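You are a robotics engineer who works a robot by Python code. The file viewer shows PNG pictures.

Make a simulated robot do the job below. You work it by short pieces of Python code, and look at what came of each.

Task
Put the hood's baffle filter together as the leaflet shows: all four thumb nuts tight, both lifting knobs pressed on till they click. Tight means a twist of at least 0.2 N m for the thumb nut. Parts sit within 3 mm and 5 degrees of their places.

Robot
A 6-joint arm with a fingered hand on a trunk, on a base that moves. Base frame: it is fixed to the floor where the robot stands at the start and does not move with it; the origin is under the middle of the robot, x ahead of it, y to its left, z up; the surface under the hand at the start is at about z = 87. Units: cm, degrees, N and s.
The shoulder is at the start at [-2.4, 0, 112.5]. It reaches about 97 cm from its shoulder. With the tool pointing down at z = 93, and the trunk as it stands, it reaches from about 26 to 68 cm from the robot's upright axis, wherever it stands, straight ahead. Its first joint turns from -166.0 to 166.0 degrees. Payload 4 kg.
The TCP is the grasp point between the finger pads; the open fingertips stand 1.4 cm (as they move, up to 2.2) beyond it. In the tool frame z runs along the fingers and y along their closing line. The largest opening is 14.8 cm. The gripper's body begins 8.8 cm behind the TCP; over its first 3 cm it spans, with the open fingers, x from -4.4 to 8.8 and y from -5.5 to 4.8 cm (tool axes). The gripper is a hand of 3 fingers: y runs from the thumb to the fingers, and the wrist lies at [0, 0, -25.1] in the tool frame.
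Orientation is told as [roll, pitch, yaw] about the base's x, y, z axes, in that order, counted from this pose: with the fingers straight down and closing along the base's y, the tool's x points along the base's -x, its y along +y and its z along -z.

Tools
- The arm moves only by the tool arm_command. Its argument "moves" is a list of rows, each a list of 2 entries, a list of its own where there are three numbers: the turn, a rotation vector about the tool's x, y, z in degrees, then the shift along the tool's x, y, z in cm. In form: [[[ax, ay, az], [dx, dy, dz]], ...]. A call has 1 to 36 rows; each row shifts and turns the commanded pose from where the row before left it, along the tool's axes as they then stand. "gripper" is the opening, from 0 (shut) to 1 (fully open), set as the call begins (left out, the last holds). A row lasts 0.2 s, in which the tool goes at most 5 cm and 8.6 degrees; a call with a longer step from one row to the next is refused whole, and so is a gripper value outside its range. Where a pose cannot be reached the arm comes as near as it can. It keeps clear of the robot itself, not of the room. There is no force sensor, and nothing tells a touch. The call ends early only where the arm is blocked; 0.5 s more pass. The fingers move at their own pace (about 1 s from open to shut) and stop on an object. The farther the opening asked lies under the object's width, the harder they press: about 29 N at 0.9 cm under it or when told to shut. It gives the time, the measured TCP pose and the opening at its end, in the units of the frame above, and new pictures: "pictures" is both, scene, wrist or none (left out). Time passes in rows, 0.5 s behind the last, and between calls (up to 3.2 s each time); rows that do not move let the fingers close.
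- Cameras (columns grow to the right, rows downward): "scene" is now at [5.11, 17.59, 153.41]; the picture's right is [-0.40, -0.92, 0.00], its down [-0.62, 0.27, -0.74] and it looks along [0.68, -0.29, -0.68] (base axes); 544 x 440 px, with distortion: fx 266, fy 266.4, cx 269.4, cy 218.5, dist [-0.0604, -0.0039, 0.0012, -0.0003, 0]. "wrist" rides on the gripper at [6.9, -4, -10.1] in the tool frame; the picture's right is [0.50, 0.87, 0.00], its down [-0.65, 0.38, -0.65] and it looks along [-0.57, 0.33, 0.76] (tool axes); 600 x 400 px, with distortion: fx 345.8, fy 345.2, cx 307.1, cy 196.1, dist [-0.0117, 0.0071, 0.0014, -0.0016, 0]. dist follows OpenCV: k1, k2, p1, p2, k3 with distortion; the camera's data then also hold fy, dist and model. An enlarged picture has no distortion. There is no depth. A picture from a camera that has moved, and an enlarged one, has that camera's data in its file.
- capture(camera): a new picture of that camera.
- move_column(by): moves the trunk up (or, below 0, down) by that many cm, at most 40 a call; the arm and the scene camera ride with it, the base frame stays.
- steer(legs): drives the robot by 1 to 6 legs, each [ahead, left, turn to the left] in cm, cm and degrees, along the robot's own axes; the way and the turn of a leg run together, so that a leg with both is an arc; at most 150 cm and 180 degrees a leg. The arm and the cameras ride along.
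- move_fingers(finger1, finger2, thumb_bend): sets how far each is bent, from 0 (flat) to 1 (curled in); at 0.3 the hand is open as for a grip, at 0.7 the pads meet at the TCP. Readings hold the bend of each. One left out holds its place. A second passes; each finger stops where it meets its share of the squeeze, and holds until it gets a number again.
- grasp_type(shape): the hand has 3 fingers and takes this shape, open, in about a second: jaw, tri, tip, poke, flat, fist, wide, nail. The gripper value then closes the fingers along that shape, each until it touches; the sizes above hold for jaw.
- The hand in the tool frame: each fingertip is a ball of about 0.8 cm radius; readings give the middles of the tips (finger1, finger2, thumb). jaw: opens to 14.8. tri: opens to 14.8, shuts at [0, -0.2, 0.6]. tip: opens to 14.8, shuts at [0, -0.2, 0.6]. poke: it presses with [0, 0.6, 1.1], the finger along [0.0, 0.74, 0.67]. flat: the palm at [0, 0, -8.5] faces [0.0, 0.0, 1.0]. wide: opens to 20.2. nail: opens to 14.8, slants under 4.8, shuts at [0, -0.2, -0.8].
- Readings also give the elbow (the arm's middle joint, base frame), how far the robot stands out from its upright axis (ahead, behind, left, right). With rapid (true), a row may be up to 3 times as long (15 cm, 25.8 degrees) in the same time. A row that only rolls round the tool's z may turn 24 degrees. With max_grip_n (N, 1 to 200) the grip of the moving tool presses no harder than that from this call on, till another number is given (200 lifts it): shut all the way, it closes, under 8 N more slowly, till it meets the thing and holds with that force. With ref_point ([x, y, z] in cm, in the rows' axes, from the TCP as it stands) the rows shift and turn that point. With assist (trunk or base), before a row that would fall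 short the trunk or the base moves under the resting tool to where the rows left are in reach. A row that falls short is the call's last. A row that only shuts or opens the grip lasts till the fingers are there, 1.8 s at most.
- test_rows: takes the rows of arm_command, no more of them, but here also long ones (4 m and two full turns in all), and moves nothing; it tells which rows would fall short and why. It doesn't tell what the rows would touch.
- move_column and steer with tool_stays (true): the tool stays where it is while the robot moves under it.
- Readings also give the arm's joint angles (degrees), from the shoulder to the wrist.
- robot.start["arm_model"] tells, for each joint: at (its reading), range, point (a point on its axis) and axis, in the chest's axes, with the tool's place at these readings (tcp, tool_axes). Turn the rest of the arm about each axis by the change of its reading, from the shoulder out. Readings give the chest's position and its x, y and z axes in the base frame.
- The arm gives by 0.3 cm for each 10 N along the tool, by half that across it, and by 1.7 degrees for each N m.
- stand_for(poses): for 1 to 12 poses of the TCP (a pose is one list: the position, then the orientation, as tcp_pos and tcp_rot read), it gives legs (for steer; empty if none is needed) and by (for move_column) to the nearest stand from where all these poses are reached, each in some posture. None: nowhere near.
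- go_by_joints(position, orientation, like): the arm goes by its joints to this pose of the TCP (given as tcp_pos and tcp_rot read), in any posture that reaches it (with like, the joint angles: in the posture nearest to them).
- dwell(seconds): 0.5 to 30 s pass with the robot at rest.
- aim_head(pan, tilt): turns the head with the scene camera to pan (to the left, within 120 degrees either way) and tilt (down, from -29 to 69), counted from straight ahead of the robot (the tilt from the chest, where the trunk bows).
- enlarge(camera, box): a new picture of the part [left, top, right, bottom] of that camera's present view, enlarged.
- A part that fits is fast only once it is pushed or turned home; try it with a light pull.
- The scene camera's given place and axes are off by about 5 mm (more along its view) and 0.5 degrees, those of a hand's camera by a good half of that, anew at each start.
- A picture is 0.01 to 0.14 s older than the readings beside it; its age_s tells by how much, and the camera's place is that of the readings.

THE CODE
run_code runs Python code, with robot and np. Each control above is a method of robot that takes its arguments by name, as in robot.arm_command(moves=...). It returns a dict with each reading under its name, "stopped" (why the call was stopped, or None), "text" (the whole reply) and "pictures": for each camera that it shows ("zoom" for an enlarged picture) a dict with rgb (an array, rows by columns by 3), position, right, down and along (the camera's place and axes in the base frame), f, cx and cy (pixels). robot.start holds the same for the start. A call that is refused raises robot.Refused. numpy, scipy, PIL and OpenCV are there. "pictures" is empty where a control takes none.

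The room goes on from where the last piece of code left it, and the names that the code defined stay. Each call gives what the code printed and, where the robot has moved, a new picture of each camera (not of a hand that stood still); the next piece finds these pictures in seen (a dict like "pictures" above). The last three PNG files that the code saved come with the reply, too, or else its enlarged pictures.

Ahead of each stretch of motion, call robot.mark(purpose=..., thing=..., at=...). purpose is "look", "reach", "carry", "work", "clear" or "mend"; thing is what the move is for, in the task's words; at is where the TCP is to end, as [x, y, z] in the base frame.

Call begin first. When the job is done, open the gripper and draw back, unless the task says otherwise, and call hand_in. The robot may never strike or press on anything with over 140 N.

Request:
begin()

```text
The code runs in /workdir/runs/start0.
t: 0.0
tcp_pos: [40.27, -14.66, 119.34]
tcp_rot: [-0.1, 0.0, 0.0]
grip_width: 14.79
shape: jaw
bend: [0.3, 0.3, 0.3]
fingertips: [[7.12, 4.09, 0.65], [-7.02, 4.09, 0.57], [-0.02, -8.25, 0.67]]
joint angles: [21.0, 3.5, 0.0, 92.5, 2.8, 76.8, -111.5]
elbow: [8.09, -2.1, 148.47]
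trunk travel left (down, up): [-27.5, 4.2]
robot x, y, heading: [-0.12, 0.37, -0.1]
stands out: [48.6, 27.8, 35.9, 26.0]
chest position: [-5.46, -0.03, 112.99]
chest axes: [[0.9912, 0.0, -0.1322], [0.0, 1.0, 0.0], [0.1322, 0.0, 0.9912]]
head pan, tilt: [-23.4, 42.5]
at 0 s; pictures: scene, wrist
```

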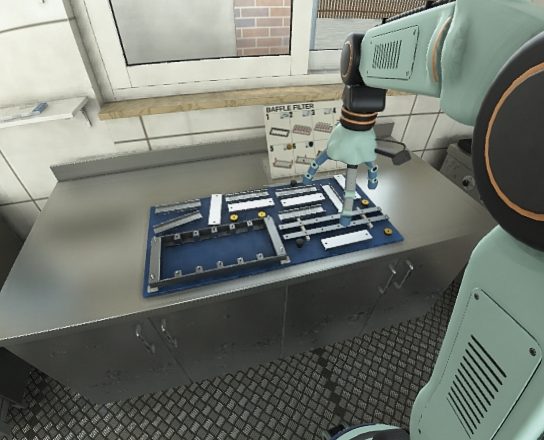

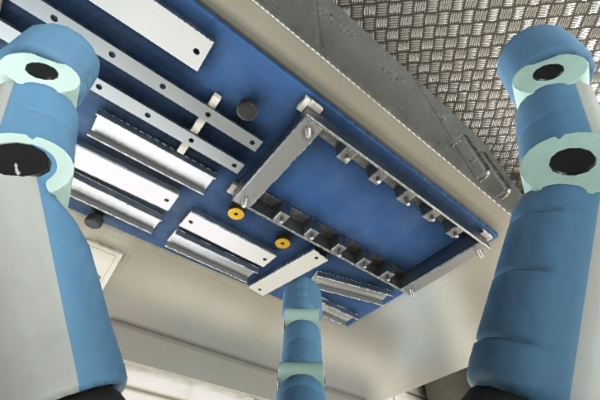

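```python
from PIL import Image
import cv2
print(robot.start.keys())
print(robot.start['arm_model'])
r=robot.enlarge(camera='scene', box=[255,90,355,190])
z=r['pictures']['zoom']; print({k:v for k,v in z.items() if k!='rgb'}, z['rgb'].shape)
Image.fromarray(z['rgb']).save('leaf.png')
r=robot.enlarge(camera='scene', box=[135,180,295,310])
Image.fromarray(r['pictures']['zoom']['rgb']).save('a.png')
r=robot.enlarge(camera='scene', box=[255,160,415,290])
Image.fromarray(r['pictures']['zoom']['rgb']).save('b.png')
```

```text
dict_keys(['stopped', 'text', 't', 'tcp_pos', 'tcp_rot', 'grip_width', 'shape', 'bend', 'fingertips', 'joint angles', 'elbow', 'trunk travel left (down, up)', 'robot x, y, heading', 'stands out', 'chest position', 'chest axes', 'head pan, tilt', 'pictures', 'arm_model'])
{'at': [21.0, 3.54, 0.0, 92.5, 2.8, 76.85, -111.47], 'range': [[-164.0, 164.0], [-84.0, 118.0], [0.0, 0.0], [2.0, 147.0], [-164.0, 164.0], [-115.0, 115.0], [-172.0, 172.0]], 'point': [[3.0, 0.0, -16.75], [3.0, 0.0, 0.0], [3.65, -0.25, 11.21], [8.7, -2.19, 37.13], [19.34, -6.27, 39.75], [41.16, -14.65, 37.28], [42.09, -14.65, 30.34]], 'axis': [[0.0, 0.0, -1.0], [0.3584, 0.9336, 0.0], [0.0, 0.0, 0.0], [0.3584, 0.9336, 0.0], [0.9284, -0.3564, -0.1052], [0.3628, 0.9306, 0.0486], [0.1328, 0.0, -0.9911]], 'slides': [False, False, False, False, False, False, False], 'tcp': [44.49, -14.65, 12.43], 'tool_axes': [[-0.9911, 0.0, -0.1328], [0.0, 1.0, 0.0], [0.1328, 0.0, -0.9911]]}
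{'position': array([  5.11,  17.59, 153.41]), 'right': array([-0.3966, -0.918 ,  0.    ]), 'down': array([-0.6205,  0.2681, -0.737 ]), 'along': array([ 0.6766, -0.2923, -0.6759]), 'f': 1141.2, 'cx': 115.3, 'cy': 563.7, 'age_s': 0.038} (442, 544, 3)
at 0 s; pictures: leaf.png, a.png, b.png
```

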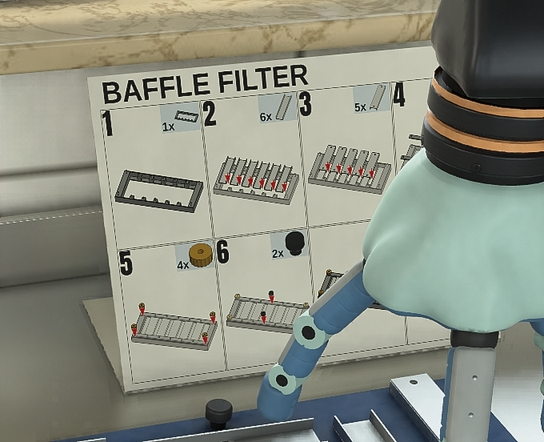

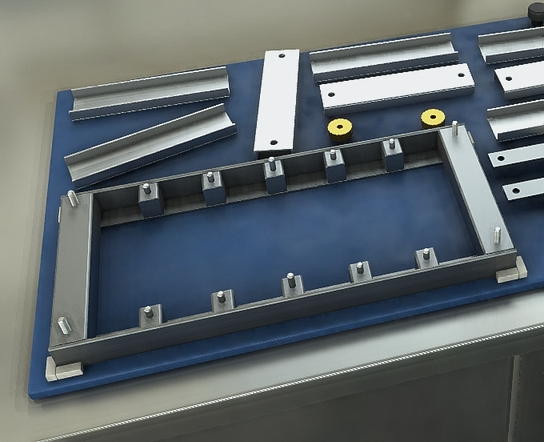

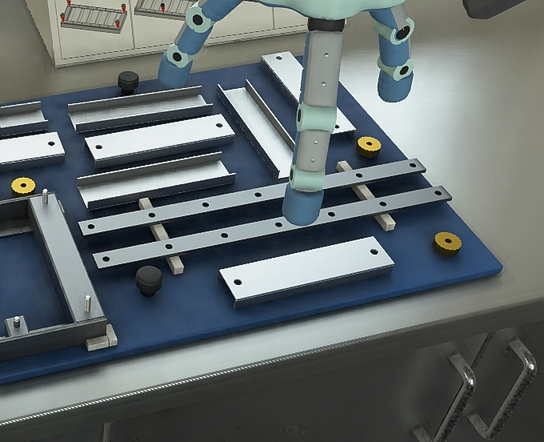

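```python
def zoom(cam, box, name=None, scale=1):
    r=robot.enlarge(camera=cam, box=[int(b) for b in box])
    z=r['pictures']['zoom']
    if name:
        im=Image.fromarray(z['rgb'])
        if scale!=1: im=im.resize((int(im.width*scale),int(im.height*scale)),Image.LANCZOS)
        im.save(name)
    return z
zoom('scene',[262,105,312,145],'a.png',2)
zoom('scene',[290,100,340,140],'b.png',2)
zoom('scene',[265,135,325,183],'c.png',2)
print(robot.start['text'])
for k,p in robot.start['pictures'].items(): print(k,{a:b for a,b in p.items() if a!='rgb'})
```

```text
t: 0.0
tcp_pos: [40.27, -14.66, 119.34]
tcp_rot: [-0.1, 0.0, 0.0]
grip_width: 14.79
shape: jaw
bend: [0.3, 0.3, 0.3]
fingertips: [[7.12, 4.09, 0.65], [-7.02, 4.09, 0.57], [-0.02, -8.25, 0.67]]
joint angles: [21.0, 3.5, 0.0, 92.5, 2.8, 76.8, -111.5]
elbow: [8.09, -2.1, 148.47]
trunk travel left (down, up): [-27.5, 4.2]
robot x, y, heading: [-0.12, 0.37, -0.1]
stands out: [48.6, 27.8, 35.9, 26.0]
chest position: [-5.46, -0.03, 112.99]
chest axes: [[0.9912, 0.0, -0.1322], [0.0, 1.0, 0.0], [0.1322, 0.0, 0.9912]]
head pan, tilt: [-23.4, 42.5]
scene {'position': array([  5.11,  17.59, 153.41]), 'right': array([-0.3966, -0.918 ,  0.    ]), 'down': array([-0.6205,  0.2681, -0.737 ]), 'along': array([ 0.6766, -0.2923, -0.6759]), 'f': 266.0, 'cx': 269.4, 'cy': 218.5, 'fy': 266.4, 'dist': array([-0.0604, -0.0039,  0.0012, -0.0003,  0.    ]), 'model': 'radial', 'age_s': 0.038}
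wrist {'position': array([ 33.4, -18.5, 129.5]), 'right': array([-4.996e-01,  8.662e-01,  4.000e-04]), 'down': array([0.6547, 0.3773, 0.655 ]), 'along': array([ 0.5672,  0.3275, -0.7556]), 'f': 345.8, 'cx': 307.1, 'cy': 196.1, 'fy': 345.2, 'dist': array([-0.0117,  0.0071,  0.0014, -0.0016,  0.    ]), 'model': 'radial', 'age_s': 0.023}
at 0 s; pictures: a.png, b.png, c.png
```

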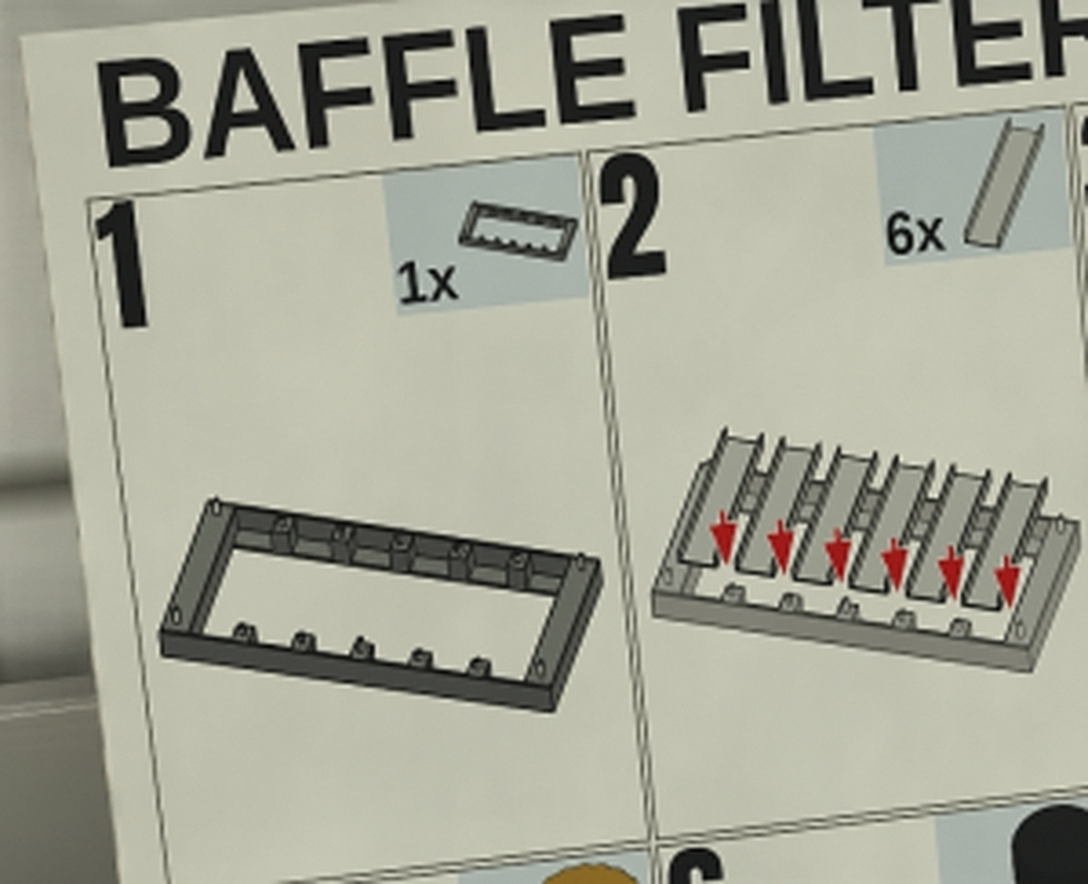

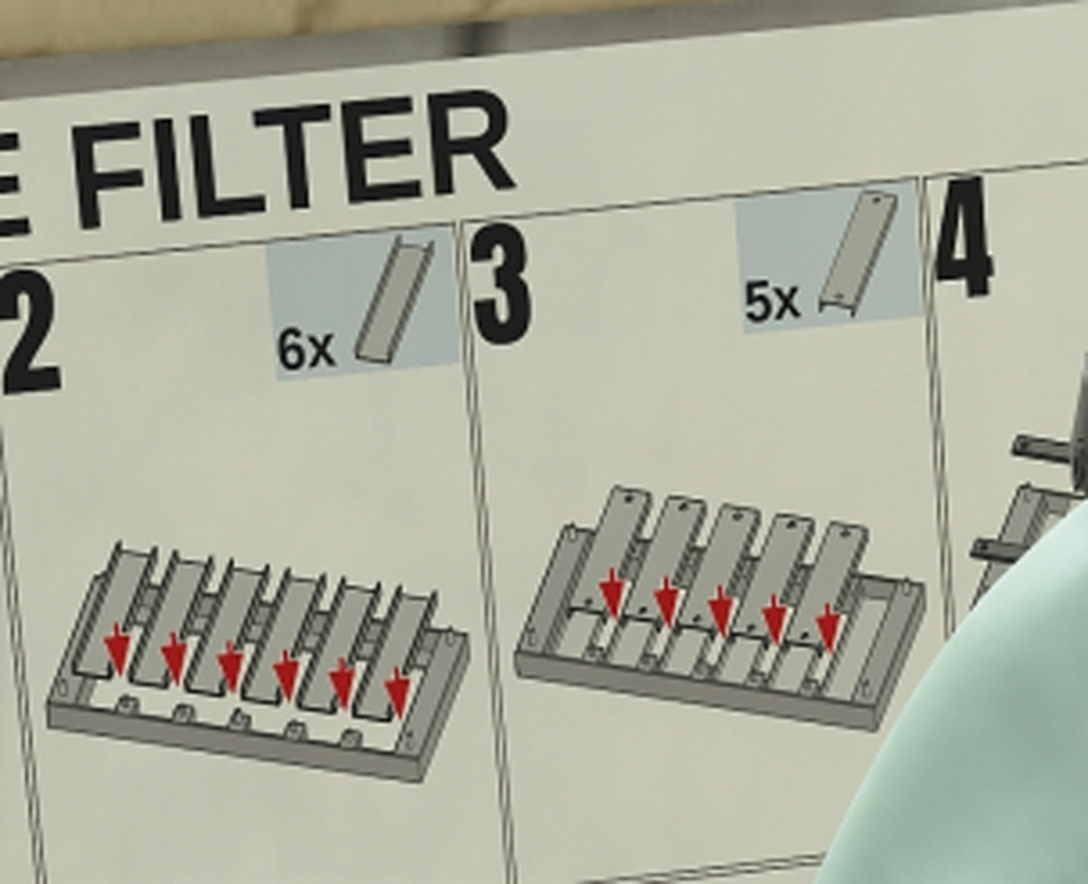

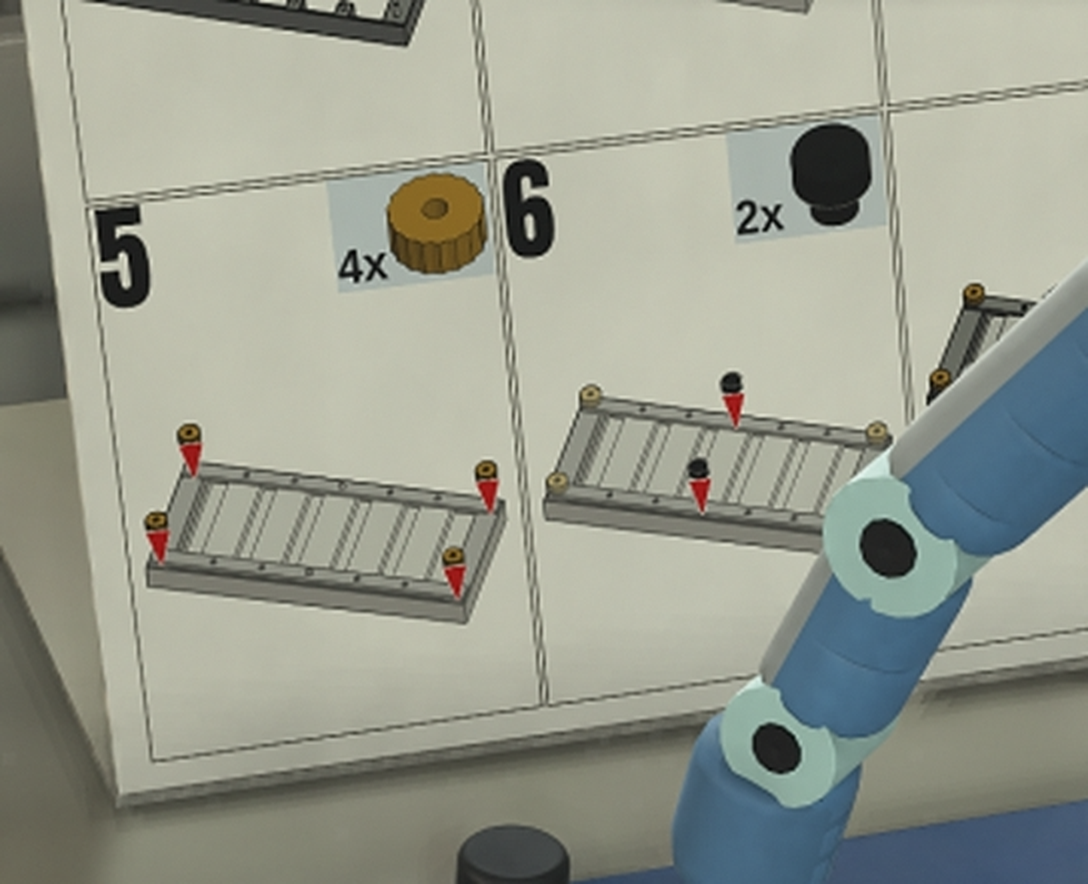

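```python
import pickle, os, time
def camR(c): return np.array([c['right'],c['down'],c['along']],float)
def proj(c,P):
    P=np.atleast_2d(np.asarray(P,float)); q=(P-c['position'])@camR(c).T
    x=q[:,0]/q[:,2]; y=q[:,1]/q[:,2]
    if c.get('dist') is not None:
        k1,k2,p1,p2,k3=c['dist']; r2=x*x+y*y; d=1+k1*r2+k2*r2*r2+k3*r2**3
        x,y=x*d+2*p1*x*y+p2*(r2+2*x*x), y*d+p1*(r2+2*y*y)+2*p2*x*y
    return np.stack([c['f']*x+c['cx'],c.get('fy',c['f'])*y+c['cy']],1)
def ray(c,uv):
    uv=np.atleast_2d(np.asarray(uv,float))
    if c.get('dist') is not None:
        K=np.array([[c['f'],0,c['cx']],[0,c.get('fy',c['f']),c['cy']],[0,0,1]])
        n=cv2.undistortPoints(uv.reshape(-1,1,2),K,np.array(c['dist'])).reshape(-1,2)
    else: n=(uv-[c['cx'],c['cy']])/c['f']
    d=np.c_[n,np.ones(len(n))]@camR(c); return d/np.linalg.norm(d,axis=1)[:,None]
def back(c,uv,z):
    d=ray(c,uv); t=(z-c['position'][2])/d[:,2]; return c['position']+d*t[:,None]
def mosaic(cam,box,w=None):
    W,H=(544,440) if cam=='scene' else (600,400)
    if w is None: w=W/6
    h=w*H/W
    nx=max(1,int(np.ceil((box[2]-box[0]-w)/(w*.9)))+1); ny=max(1,int(np.ceil((box[3]-box[1]-h)/(h*.9)))+1)
    out=[]
    for y in np.linspace(box[1],max(box[1],box[3]-h),ny):
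        for x in np.linspace(box[0],max(box[0],box[2]-w),nx):
            out.append(zoom(cam,[round(x),round(y),min(W,round(x+w)),min(H,round(y+h))]))
    return out
def ortho(cs,xr,yr,z,s=20):
    # picture: up=+x, left=+y
    xs=np.arange(xr[1],xr[0],-1/s); ys=np.arange(yr[1],yr[0],-1/s)
    X,Y=np.meshgrid(xs,ys,indexing='ij'); P=np.c_[X.ravel(),Y.ravel(),np.full(X.size,z)]
    out=np.zeros(X.shape+(3,),np.uint8); best=np.zeros(X.shape)
    for c in cs:
        uv=proj(c,P).astype(np.float32); u=uv[:,0].reshape(X.shape); v=uv[:,1].reshape(X.shape)
        H,W=c['rgb'].shape[:2]
        m=np.minimum(np.minimum(u,W-1-u),np.minimum(v,H-1-v))
        m[(((P-c['position'])@c['along'])<=0).reshape(X.shape)]=-1
        im=cv2.remap(c['rgb'],u,v,cv2.INTER_CUBIC); sel=m>best; out[sel]=im[sel]; best[sel]=m[sel]
    return out
def grid(im,xr,yr,s,step=5):
    im=im.copy()
    for x in np.arange(np.ceil(xr[0]/step)*step,xr[1],step):
        v=int(round((xr[1]-x)*s)); cv2.line(im,(0,v),(12,v),(255,0,0),1); cv2.putText(im,'%g'%x,(14,v+4),0,0.4,(255,0,0),1)
        for y in np.arange(np.ceil(yr[0]/step)*step,yr[1],step):
            u=int(round((yr[1]-y)*s)); cv2.drawMarker(im,(u,v),(255,0,0),cv2.MARKER_CROSS,5,1)
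    for y in np.arange(np.ceil(yr[0]/step)*step,yr[1],step):
        u=int(round((yr[1]-y)*s)); cv2.line(im,(u,0),(u,12),(255,0,0),1); cv2.putText(im,'%g'%y,(u-10,24),0,0.4,(255,0,0),1)
    return im
def save(im,name): Image.fromarray(im).save(name)
S0=mosaic('scene',[135,160,415,305]); W0=mosaic('wrist',[60,0,510,335],150)
print(len(S0),len(W0))
xr=(32,80);yr=(-50,36)
save(grid(ortho(S0,xr,yr,88,16),xr,yr,16),'a.png')
save(grid(ortho(W0,xr,yr,88,16),xr,yr,16),'b.png')
```

```text
12 16
at 0 s; pictures: a.png, b.png
```

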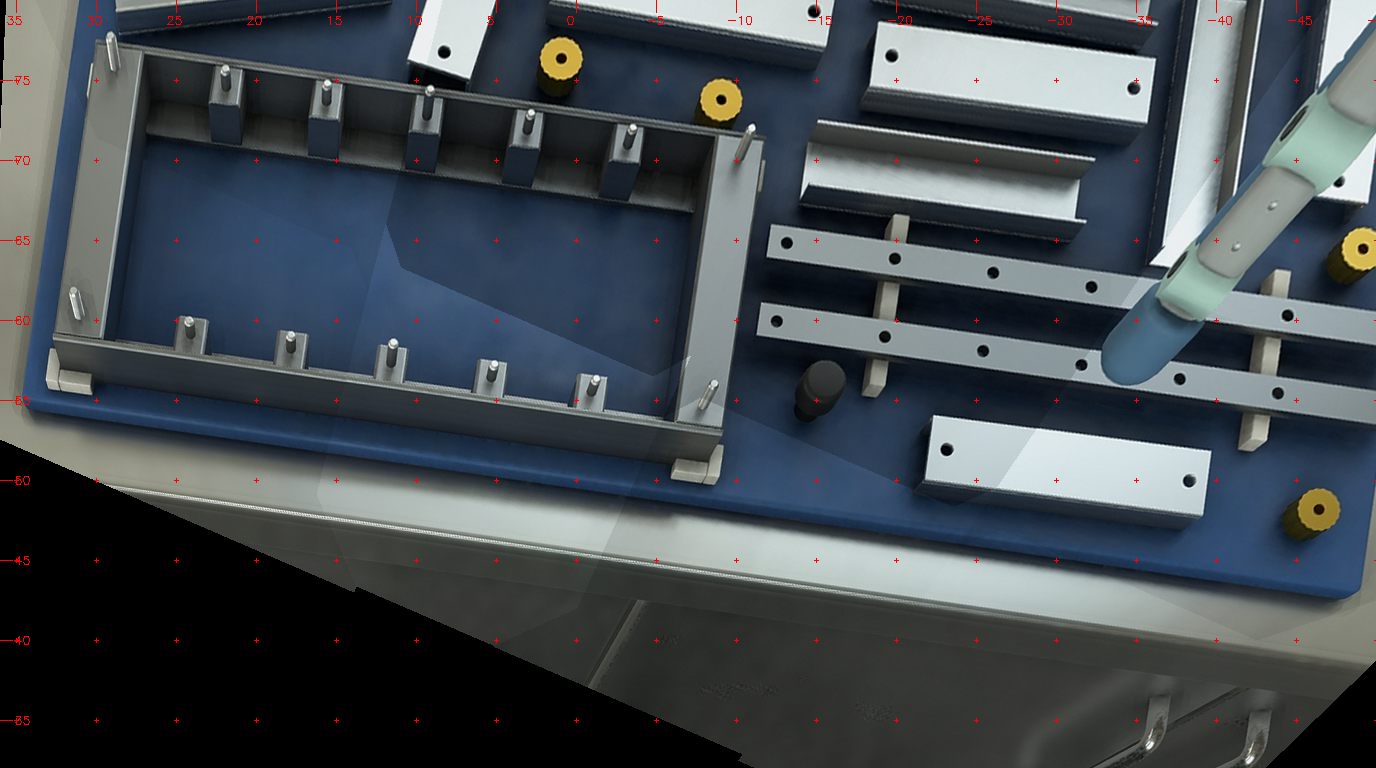

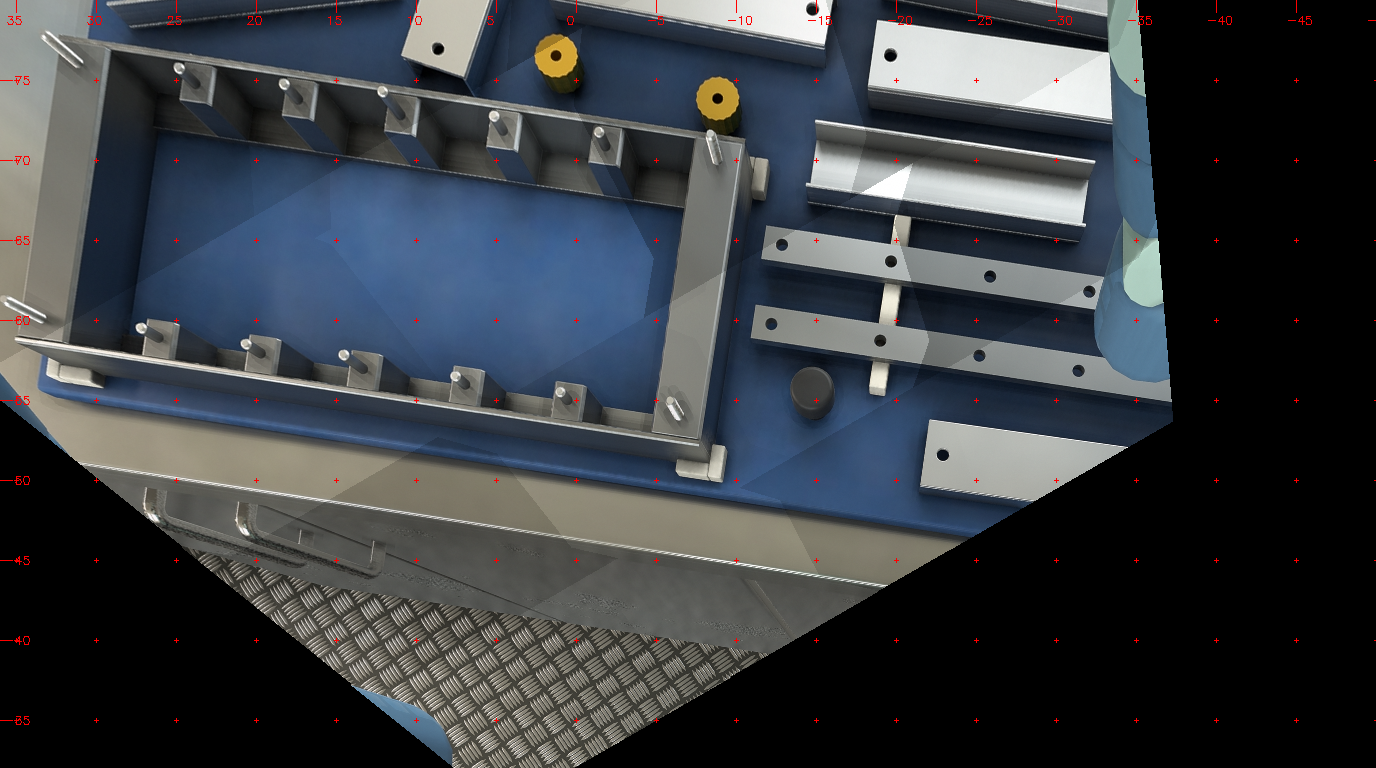

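```python
xr=(40,96);yr=(-58,38)
save(grid(ortho(S0,xr,yr,89,15),xr,yr,15),'a.png')
save(grid(ortho(W0,xr,yr,89,15),xr,yr,15),'b.png')
```

```text
at 0 s; pictures: a.png, b.png
```

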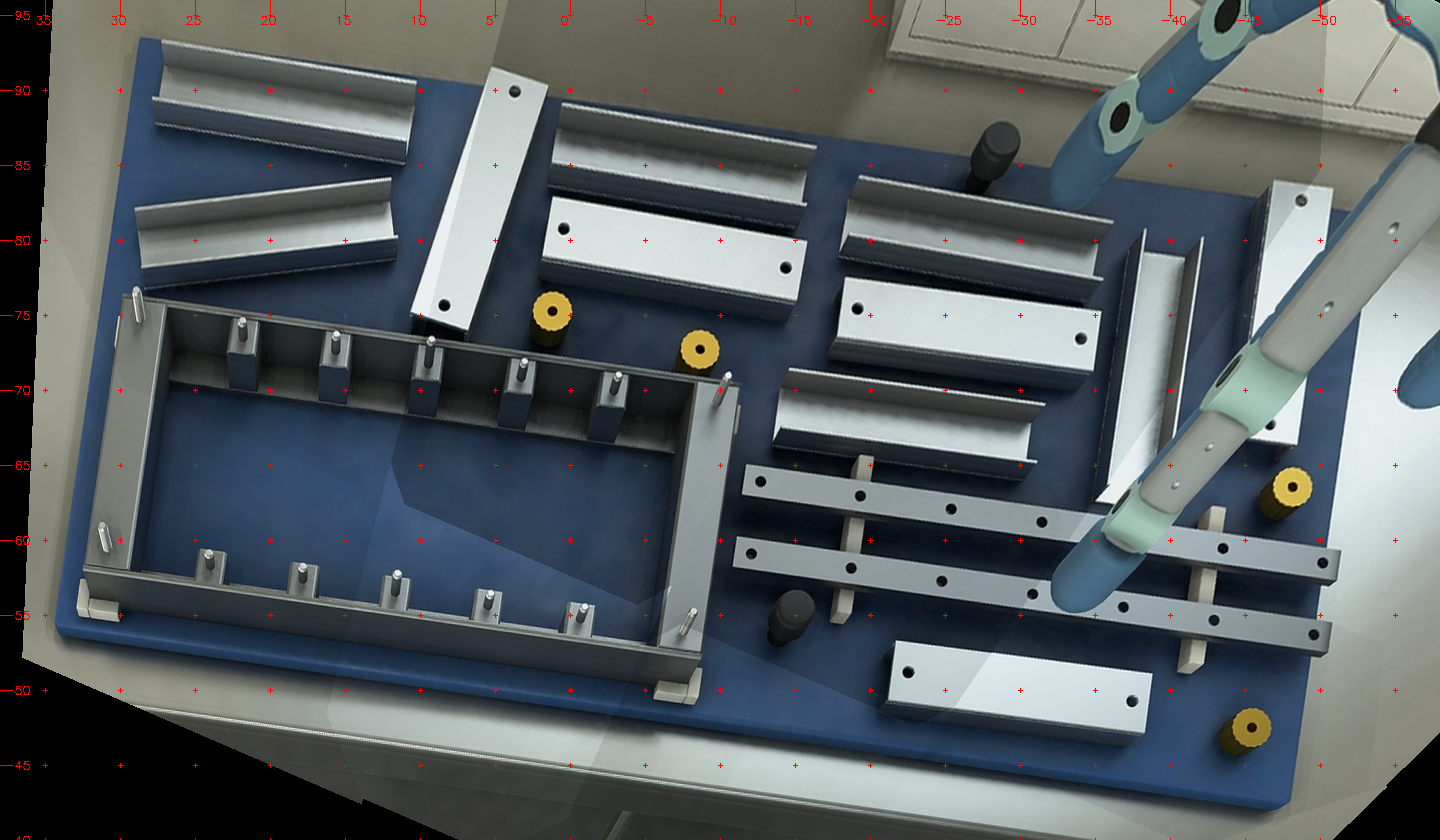

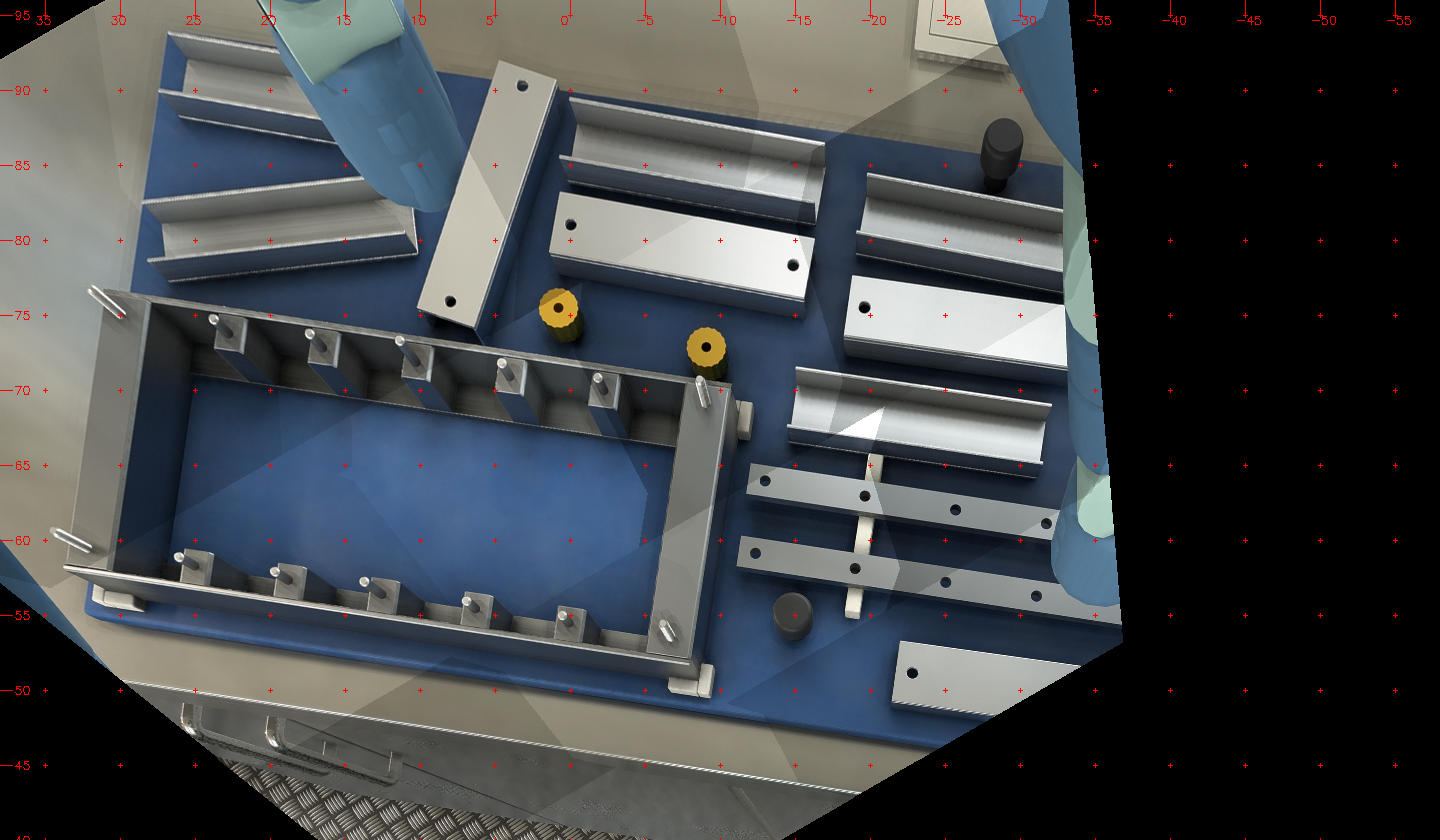

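```python
for poses in ([[[88,19,89],[0,0,90]]], [[[88,19,89],[0,0,-90]]], [[[84,-8,89],[0,0,90]]], [[[82,-28,89],[0,0,0]]], [[[60,10,89],[0,0,0]],[[88,19,89],[0,0,90]],[[72,-46,89],[0,0,0]]], [[[72,-46,89],[0,0,0]]]):
    try:
        r=robot.stand_for(poses=[p[0]+p[1] for p in poses]); print(poses, r['text'])
    except Exception as e: print('ERR',e)
r=robot.test_rows(moves=[[[0,0,0],[-30,0,30]]]); print(r['text'])
r=robot.test_rows(moves=[[[0,0,0],[-40,15,30]]]); print(r['text'])
r=robot.test_rows(moves=[[[0,0,0],[-48,15,30]]]); print(r['text'])
print([m for m in dir(robot) if not m.startswith('_')])
```

```text
[[[88, 19, 89], [0, 0, 90]]] legs: [[37.5, 30.0, 0.0]]
by: 0.0
[[[88, 19, 89], [0, 0, -90]]] legs: [[37.5, 22.5, 0.0]]
by: 0.0
[[[84, -8, 89], [0, 0, 90]]] legs: [[37.5, 22.5, 0.0]]
by: 0.0
[[[82, -28, 89], [0, 0, 0]]] legs: [[30.0, -30.0, 0.0]]
by: 0.0
[[[60, 10, 89], [0, 0, 0]], [[88, 19, 89], [0, 0, 90]], [[72, -46, 89], [0, 0, 0]]] legs: None
by: None
[[[72, -46, 89], [0, 0, 0]]] legs: [[22.5, -22.5, 0.0]]
by: 0.0
would fall short: row 1 (row 1: the arm is stretched; short by 2.7 cm and 0.0 degrees; no clear posture reaches the last pose from here; it does with the base 10.0 cm ahead and 0.0 to the left; it does with the tool turned by [0.0, -30.0, 0.0] degrees about the base axes; with assist the robot looks for a place from which the rows are in reach)
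fingertips at the last pose, as now bent (base frame): [[63.2, -10.6, 88.8], [77.4, -10.6, 88.8], [70.3, -22.9, 88.8]]
would fall short: row 1 (row 1: the arm is stretched; short by 14.3 cm and 0.0 degrees; no clear posture reaches the last pose from here; it does with the base 20.0 cm ahead and 0.0 to the left; with assist the robot looks for a place from which the rows are in reach)
fingertips at the last pose, as now bent (base frame): [[73.2, 4.4, 88.8], [87.4, 4.4, 88.8], [80.3, -7.9, 88.8]]
would fall short: row 1 (row 1: the arm is stretched; short by 24.4 cm and 0.0 degrees; no clear posture reaches the last pose from here; it does with the base 30.0 cm ahead and 0.0 to the left; with assist the robot looks for a place from which the rows are in reach)
fingertips at the last pose, as now bent (base frame): [[81.2, 4.4, 88.8], [95.4, 4.4, 88.8], [88.3, -7.9, 88.8]]
['Refused', 'start']
at 0 s; pictures: scene, wrist
```

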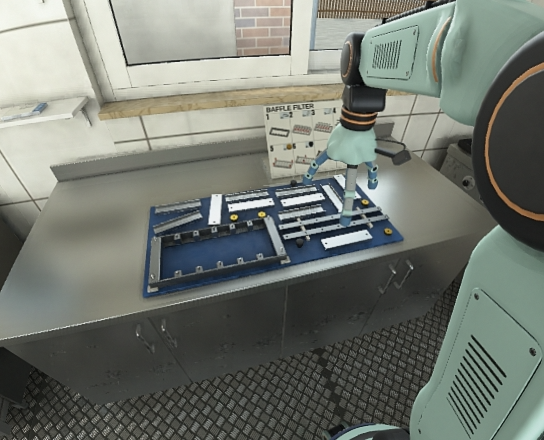

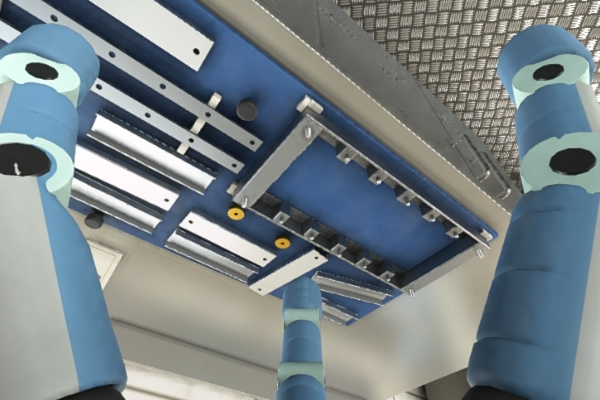

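```python
z1=zoom('scene',[200,260,422,440],'a.png',2)
z2=zoom('scene',[20,280,218,440],'b.png',2)
sc=robot.start['pictures']['scene']
xr=(0,70);yr=(-40,60)
save(grid(ortho([sc],xr,yr,0,8),xr,yr,8,10),'c.png')
```

```text
at 0 s; pictures: a.png, b.png, c.png
```

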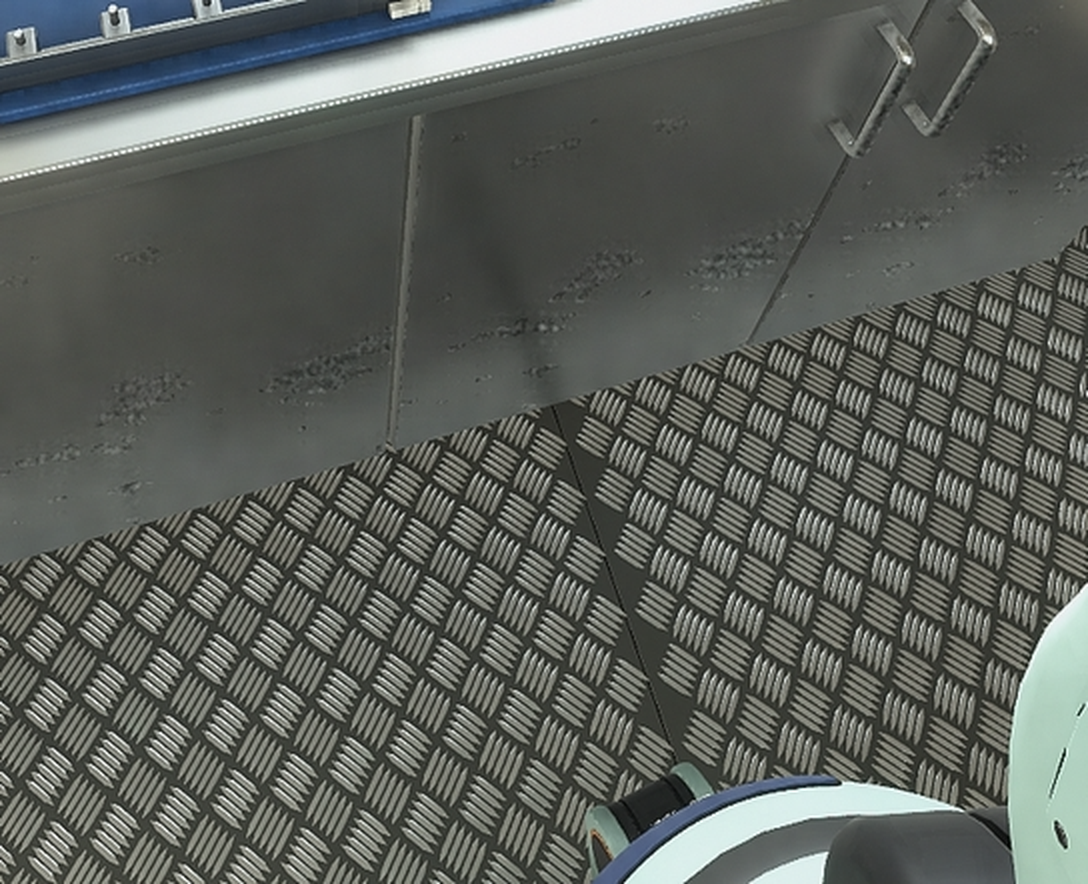

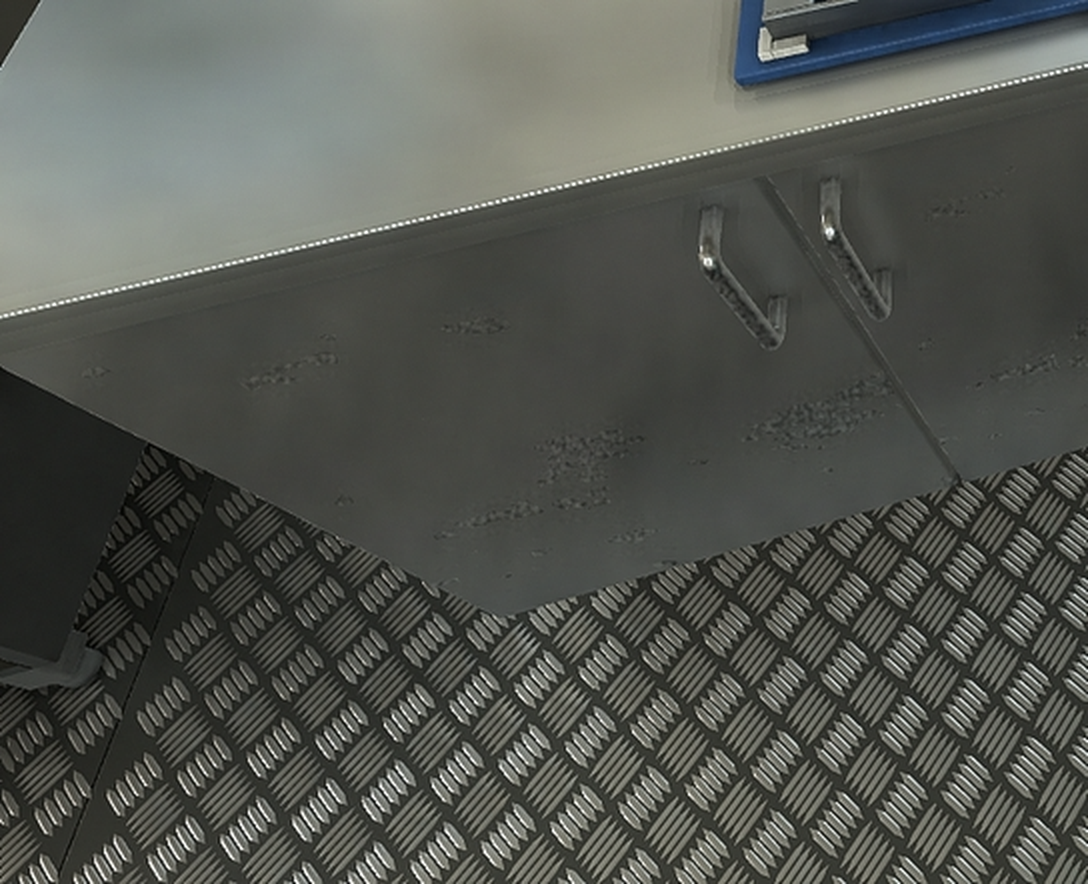

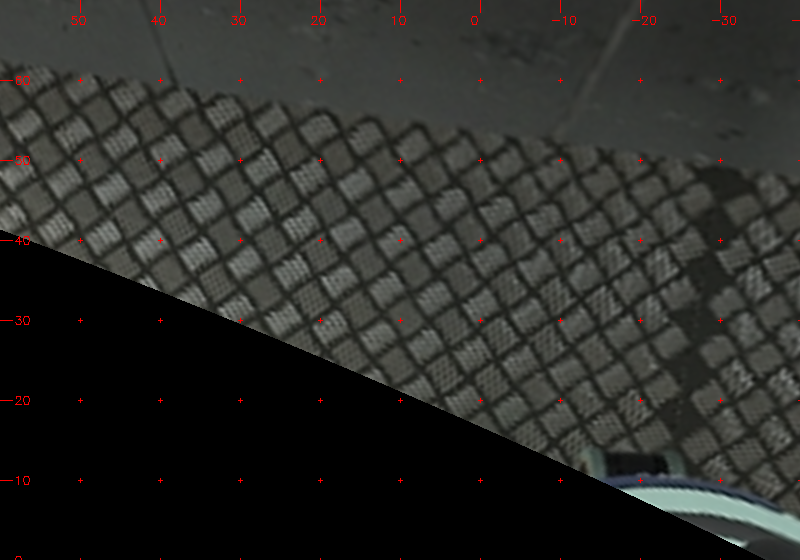

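```python
robot.mark(purpose='look',thing='baffle filter parts and the floor before the counter',at=[40.3,-14.7,119.3])
r=robot.aim_head(pan=-20,tilt=57); print(r['text'])
sc=r['pictures']['scene']
zoom('scene',[150,220,422,440],'a.png',2)
S1=mosaic('scene',[135,90,440,240])
xr=(-10,70);yr=(-60,60)
save(grid(ortho([sc],xr,yr,15,8),xr,yr,8,10),'c.png')
```

```text
t: 1.2
tcp_pos: [40.27, -14.66, 119.34]
tcp_rot: [-0.1, 0.0, 0.0]
grip_width: 14.79
shape: jaw
bend: [0.3, 0.3, 0.3]
fingertips: [[7.12, 4.09, 0.65], [-7.02, 4.09, 0.57], [-0.02, -8.25, 0.67]]
joint angles: [21.0, 3.5, 0.0, 92.5, 2.8, 76.8, -111.5]
elbow: [8.09, -2.1, 148.47]
trunk travel left (down, up): [-27.5, 4.2]
robot x, y, heading: [-0.12, 0.37, -0.1]
stands out: [48.6, 27.8, 35.1, 26.0]
chest position: [-5.45, -0.03, 112.99]
chest axes: [[0.9912, 0.0, -0.1322], [0.0, 1.0, 0.0], [0.1322, 0.0, 0.9912]]
head pan, tilt: [-20.0, 57.1]
at 1 s; pictures: scene, wrist, a.png, c.png
```

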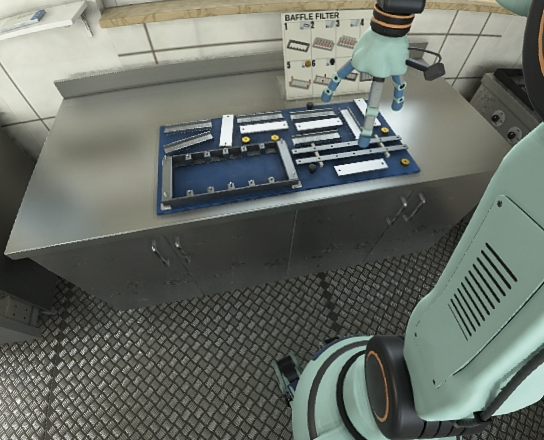

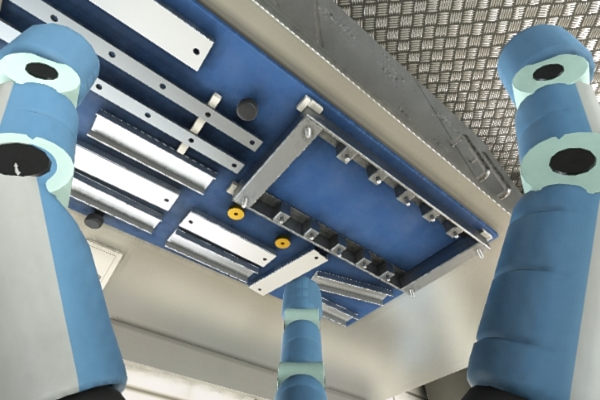

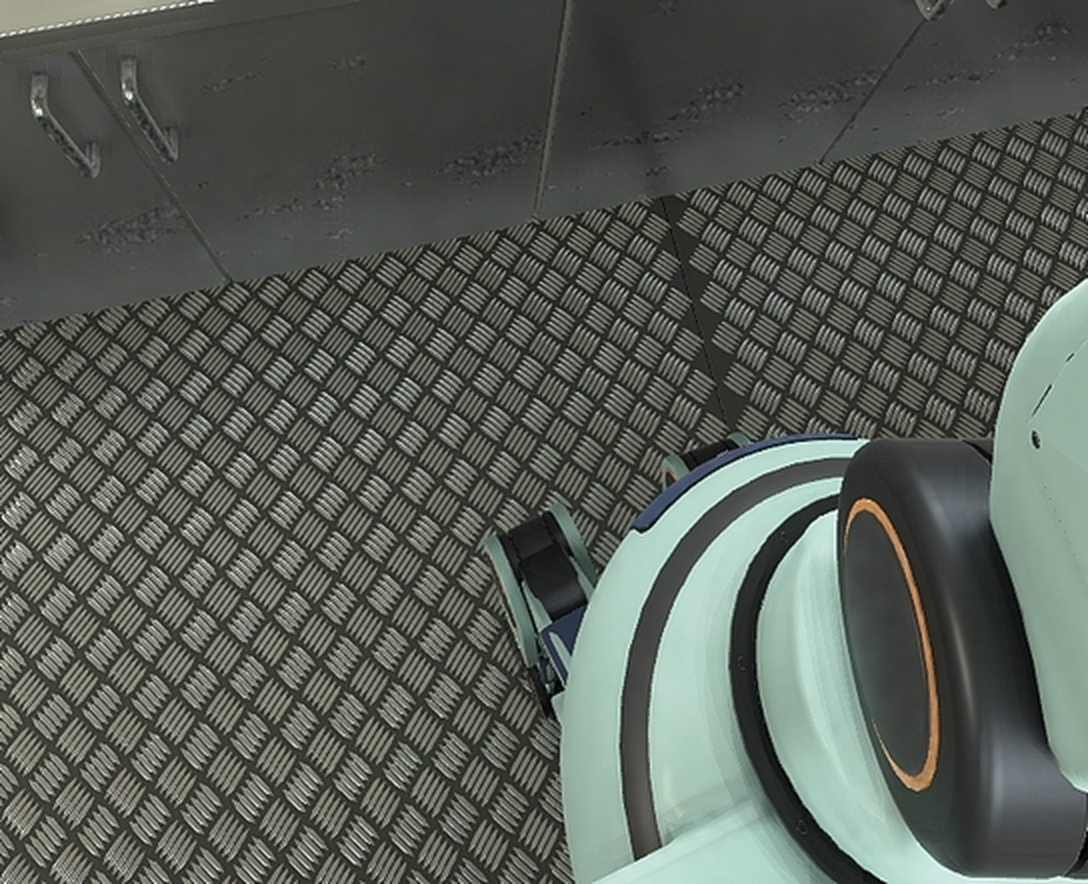

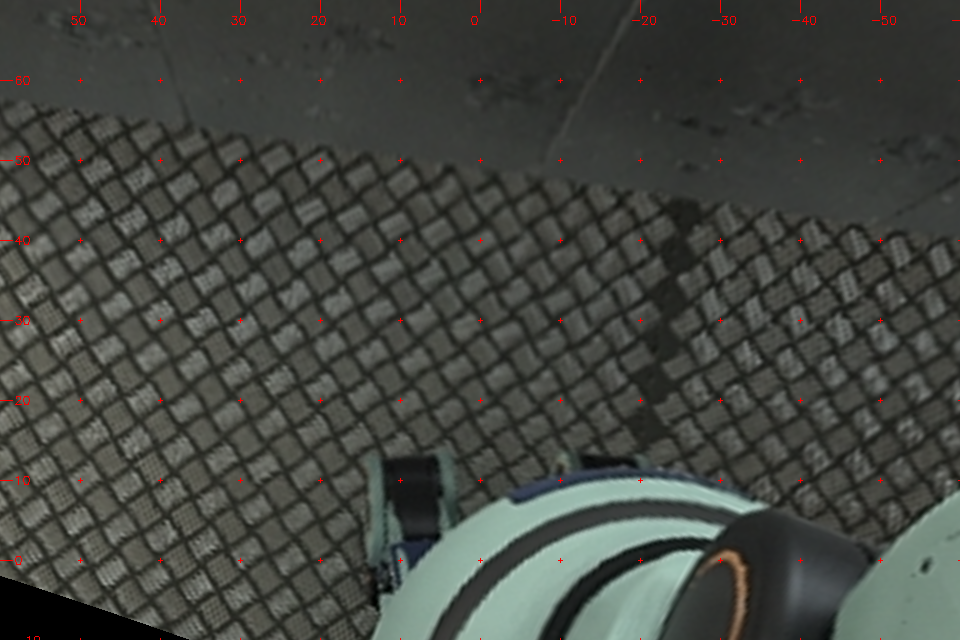

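```python
from scipy.spatial.transform import Rotation as Rot
from scipy.optimize import least_squares
R0=np.diag([-1.,1,-1])
def Rtool(rpy): return Rot.from_euler('xyz',rpy,degrees=True).as_matrix()@R0
def rpy_of(R): return Rot.from_matrix(R@R0.T).as_euler('xyz',degrees=True)
def Rz(a): return Rot.from_euler('z',a,degrees=True).as_matrix()
AM=robot.start['arm_model']
def fk(q,chest_p,chest_R):
    R=np.eye(3); t=np.zeros(3)
    for i in range(7):
        a=np.array(AM['axis'][i],float)
        if not a.any(): continue
        Ri=Rot.from_rotvec(a/np.linalg.norm(a)*np.radians(q[i]-AM['at'][i])).as_matrix(); p=np.array(AM['point'][i])
        t=t+R@(p-Ri@p); R=R@Ri
    return chest_p+chest_R@(R@AM['tcp']+t), chest_R@R@np.array(AM['tool_axes']).T
cp0=np.array(robot.start['chest position']); cR0=np.array(robot.start['chest axes']).T
print(fk(AM['at'],cp0,cR0))
idx=[0,1,3,4,5,6]
def ik(p,R,chest_p,chest_R,q0=None):
    if q0 is None:
        d=chest_R.T@(np.array(p)-chest_p); az=np.degrees(np.arctan2(d[1],d[0]-3))
        yaw=rpy_of(R)[2]-np.degrees(np.arctan2(chest_R[1,0],chest_R[0,0]))
        q0=np.array([-az,20,0,80,0,70,np.clip((az-yaw-90+180)%360-180,-170,170)])
    lo=np.array([AM['range'][i][0] for i in idx]);hi=np.array([AM['range'][i][1] for i in idx])
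    def res(x):
        q=np.zeros(7);q[idx]=x; pp,RR=fk(q,chest_p,chest_R)
        return np.r_[pp-p,Rot.from_matrix(RR@R.T).as_rotvec()*30]
    s=least_squares(res,np.clip(np.array(q0,float)[idx],lo+.1,hi-.1),bounds=(lo,hi))
    q=np.zeros(7);q[idx]=s.x; return q,np.linalg.norm(s.fun)
targets={'Lfarleft':([87.5,19,89],-97),'L2':([79.5,20,89],-83),'Lmid':([84,-8,89],-100),'L4':([79,-27,89],-100),'L6':([71,-38,89],-9),'U1':([82,6,89],-18),'U5':([74,-47.5,89],-8),'Unear':([50,-30,89],-98),'knobN':([54,-14.5,90],-90),'knobF':([83,-27.5,90],-90),'nutR':([46.5,-45,89],-90),'studNR':([53,-7.5,93],-90),'studNL':([58.5,31,93],-90),'studFL':([73.5,29,93],-90),'slotL':([65.5,24,89],-8),'slotR':([61.5,-3,89],-8),'slotRhi':([61.5,-3,100],-8),'knobNhi':([54,-14.5,100],-90)}
def check(stand,verbose=True):
    Rs=Rz(stand[2]); ps=np.array([stand[0],stand[1],0])
    for k,(p,yaw) in targets.items():
        q,e=ik(np.array(p,float),Rtool([0,0,yaw]),ps+Rs@cp0,Rs@cR0)
        pl=Rs.T@(np.array(p)-ps); Rl=Rs.T@Rtool([0,0,yaw])
        Rc=Rtool(robot.start['tcp_rot']); pc=np.array(robot.start['tcp_pos'])
        r=robot.test_rows(moves=[[list(Rot.from_matrix(Rc.T@Rl).as_rotvec(degrees=True)),list(Rc.T@(pl-pc))]])
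        print(k,np.round(q[idx]),round(e,2),round(np.hypot(*pl[:2]),1),r['text'].split('\n')[0][:150])
check([24,-4,-8])
```

```text
(array([ 40.281734, -14.68    , 119.429038]), array([[-9.9993448e-01,  0.0000000e+00,  6.0794000e-04],
       [ 0.0000000e+00,  1.0000000e+00,  0.0000000e+00],
       [-6.0794000e-04,  0.0000000e+00, -9.9993448e-01]]))
Lfarleft [-27.  61.  43.  -4.  69.  27.] 0.0 67.5 every row is in reach
L2 [-31.  47.  72.  -5.  54.  18.] 0.0 60.5 every row is in reach
Lmid [-4. 46. 72. -1. 54.  6.] 0.0 60.1 every row is in reach
L4 [ 14.  46.  74.   2.  53. -14.] 0.0 59.6 every row is in reach
L6 [  27.   44.   80.    5.   50. -119.] 0.0 58.0 every row is in reach
U1 [-17.  45.  77.  -3.  51. -61.] 0.0 58.9 every row is in reach
U5 [  32.   58.   51.    4.   65. -124.] 0.0 66.3 every row is in reach
Unear [ 35.  22. 127.  10.  25. -44.] 0.0 36.8 every row is in reach
knobN [ 11.  15. 136.   4.  22. -22.] 0.0 31.8 every row is in reach
knobF [ 13.  51.  61.   2.  61. -22.] 0.0 63.5 every row is in reach
nutR [ 51.  32. 108.  10.  35. -67.] 0.0 46.8 every row is in reach
studNR [ -1.   8. 140.  -0.  25.  -7.] 0.0 29.2 every row is in reach
studNL [-52.  30. 103.  -9.  43.  50.] 0.0 49.1 every row is in reach
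studFL [-41.  43.  75.  -6.  56.  36.] 0.0 59.5 every row is in reach
slotL [-41.  35. 100.  -8.  39. -44.] 0.0 50.1 every row is in reach
slotR [ -9.  21. 125.  -3.  26. -79.] 0.0 37.5 every row is in reach
slotRhi [ -9.   8. 122.  -2.  43. -79.] 0.0 37.5 every row is in reach
knobNhi [ 11.   1. 132.   2.  40. -21.] 0.0 31.8 every row is in reach
at 1 s; pictures: scene, wrist
```

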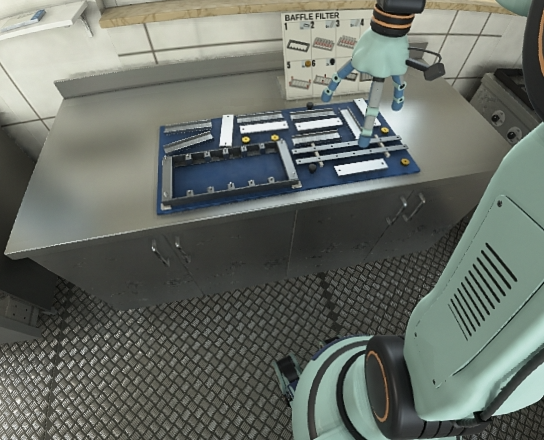

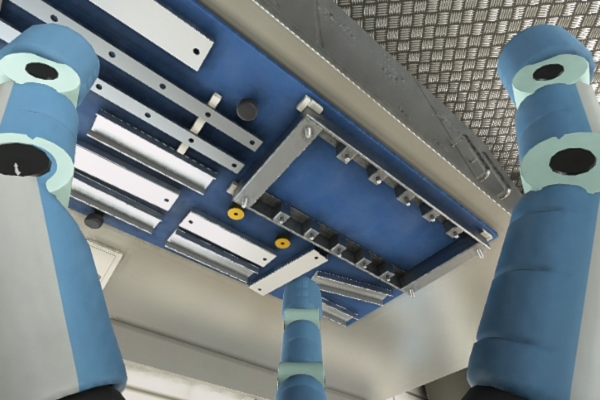

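```python
VIEWS={'S0':S0,'W0':W0,'S1':S1}
robot.mark(purpose='reach',thing='baffle filter parts on the counter',at=[64.6,-18.7,119.3])
r=robot.steer(legs=[[24.3,-4,0]]); print(r['text']); last=r
print({a:b for a,b in r['pictures']['scene'].items() if a!='rgb'})
```

```text
t: 3.4
tcp_pos: [65.33, -18.64, 119.43]
tcp_rot: [-0.1, 0.0, 0.1]
grip_width: 14.79
shape: jaw
bend: [0.3, 0.3, 0.3]
fingertips: [[7.12, 4.09, 0.65], [-7.02, 4.09, 0.57], [-0.02, -8.25, 0.67]]
joint angles: [21.0, 3.5, 0.0, 92.5, 2.8, 76.8, -111.5]
elbow: [32.9, -6.17, 148.92]
trunk travel left (down, up): [-27.5, 4.2]
robot x, y, heading: [24.5, -3.85, 0.3]
stands out: [48.7, 27.8, 35.1, 26.0]
chest position: [19.49, -4.07, 112.94]
chest axes: [[0.9912, 0.0015, -0.1327], [-0.0015, 1.0, 0.0001], [0.1327, 0.0001, 0.9912]]
head pan, tilt: [-20.0, 57.1]
{'position': array([ 28.86,  14.54, 151.4 ]), 'right': array([-3.411e-01, -9.400e-01,  1.000e-04]), 'down': array([-0.7894,  0.2864, -0.543 ]), 'along': array([ 0.5104, -0.1853, -0.8397]), 'f': 266.0, 'cx': 269.4, 'cy': 218.5, 'fy': 266.4, 'dist': array([-0.0604, -0.0039,  0.0012, -0.0003,  0.    ]), 'model': 'radial', 'age_s': 0.034}
at 3 s; pictures: scene, wrist
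```

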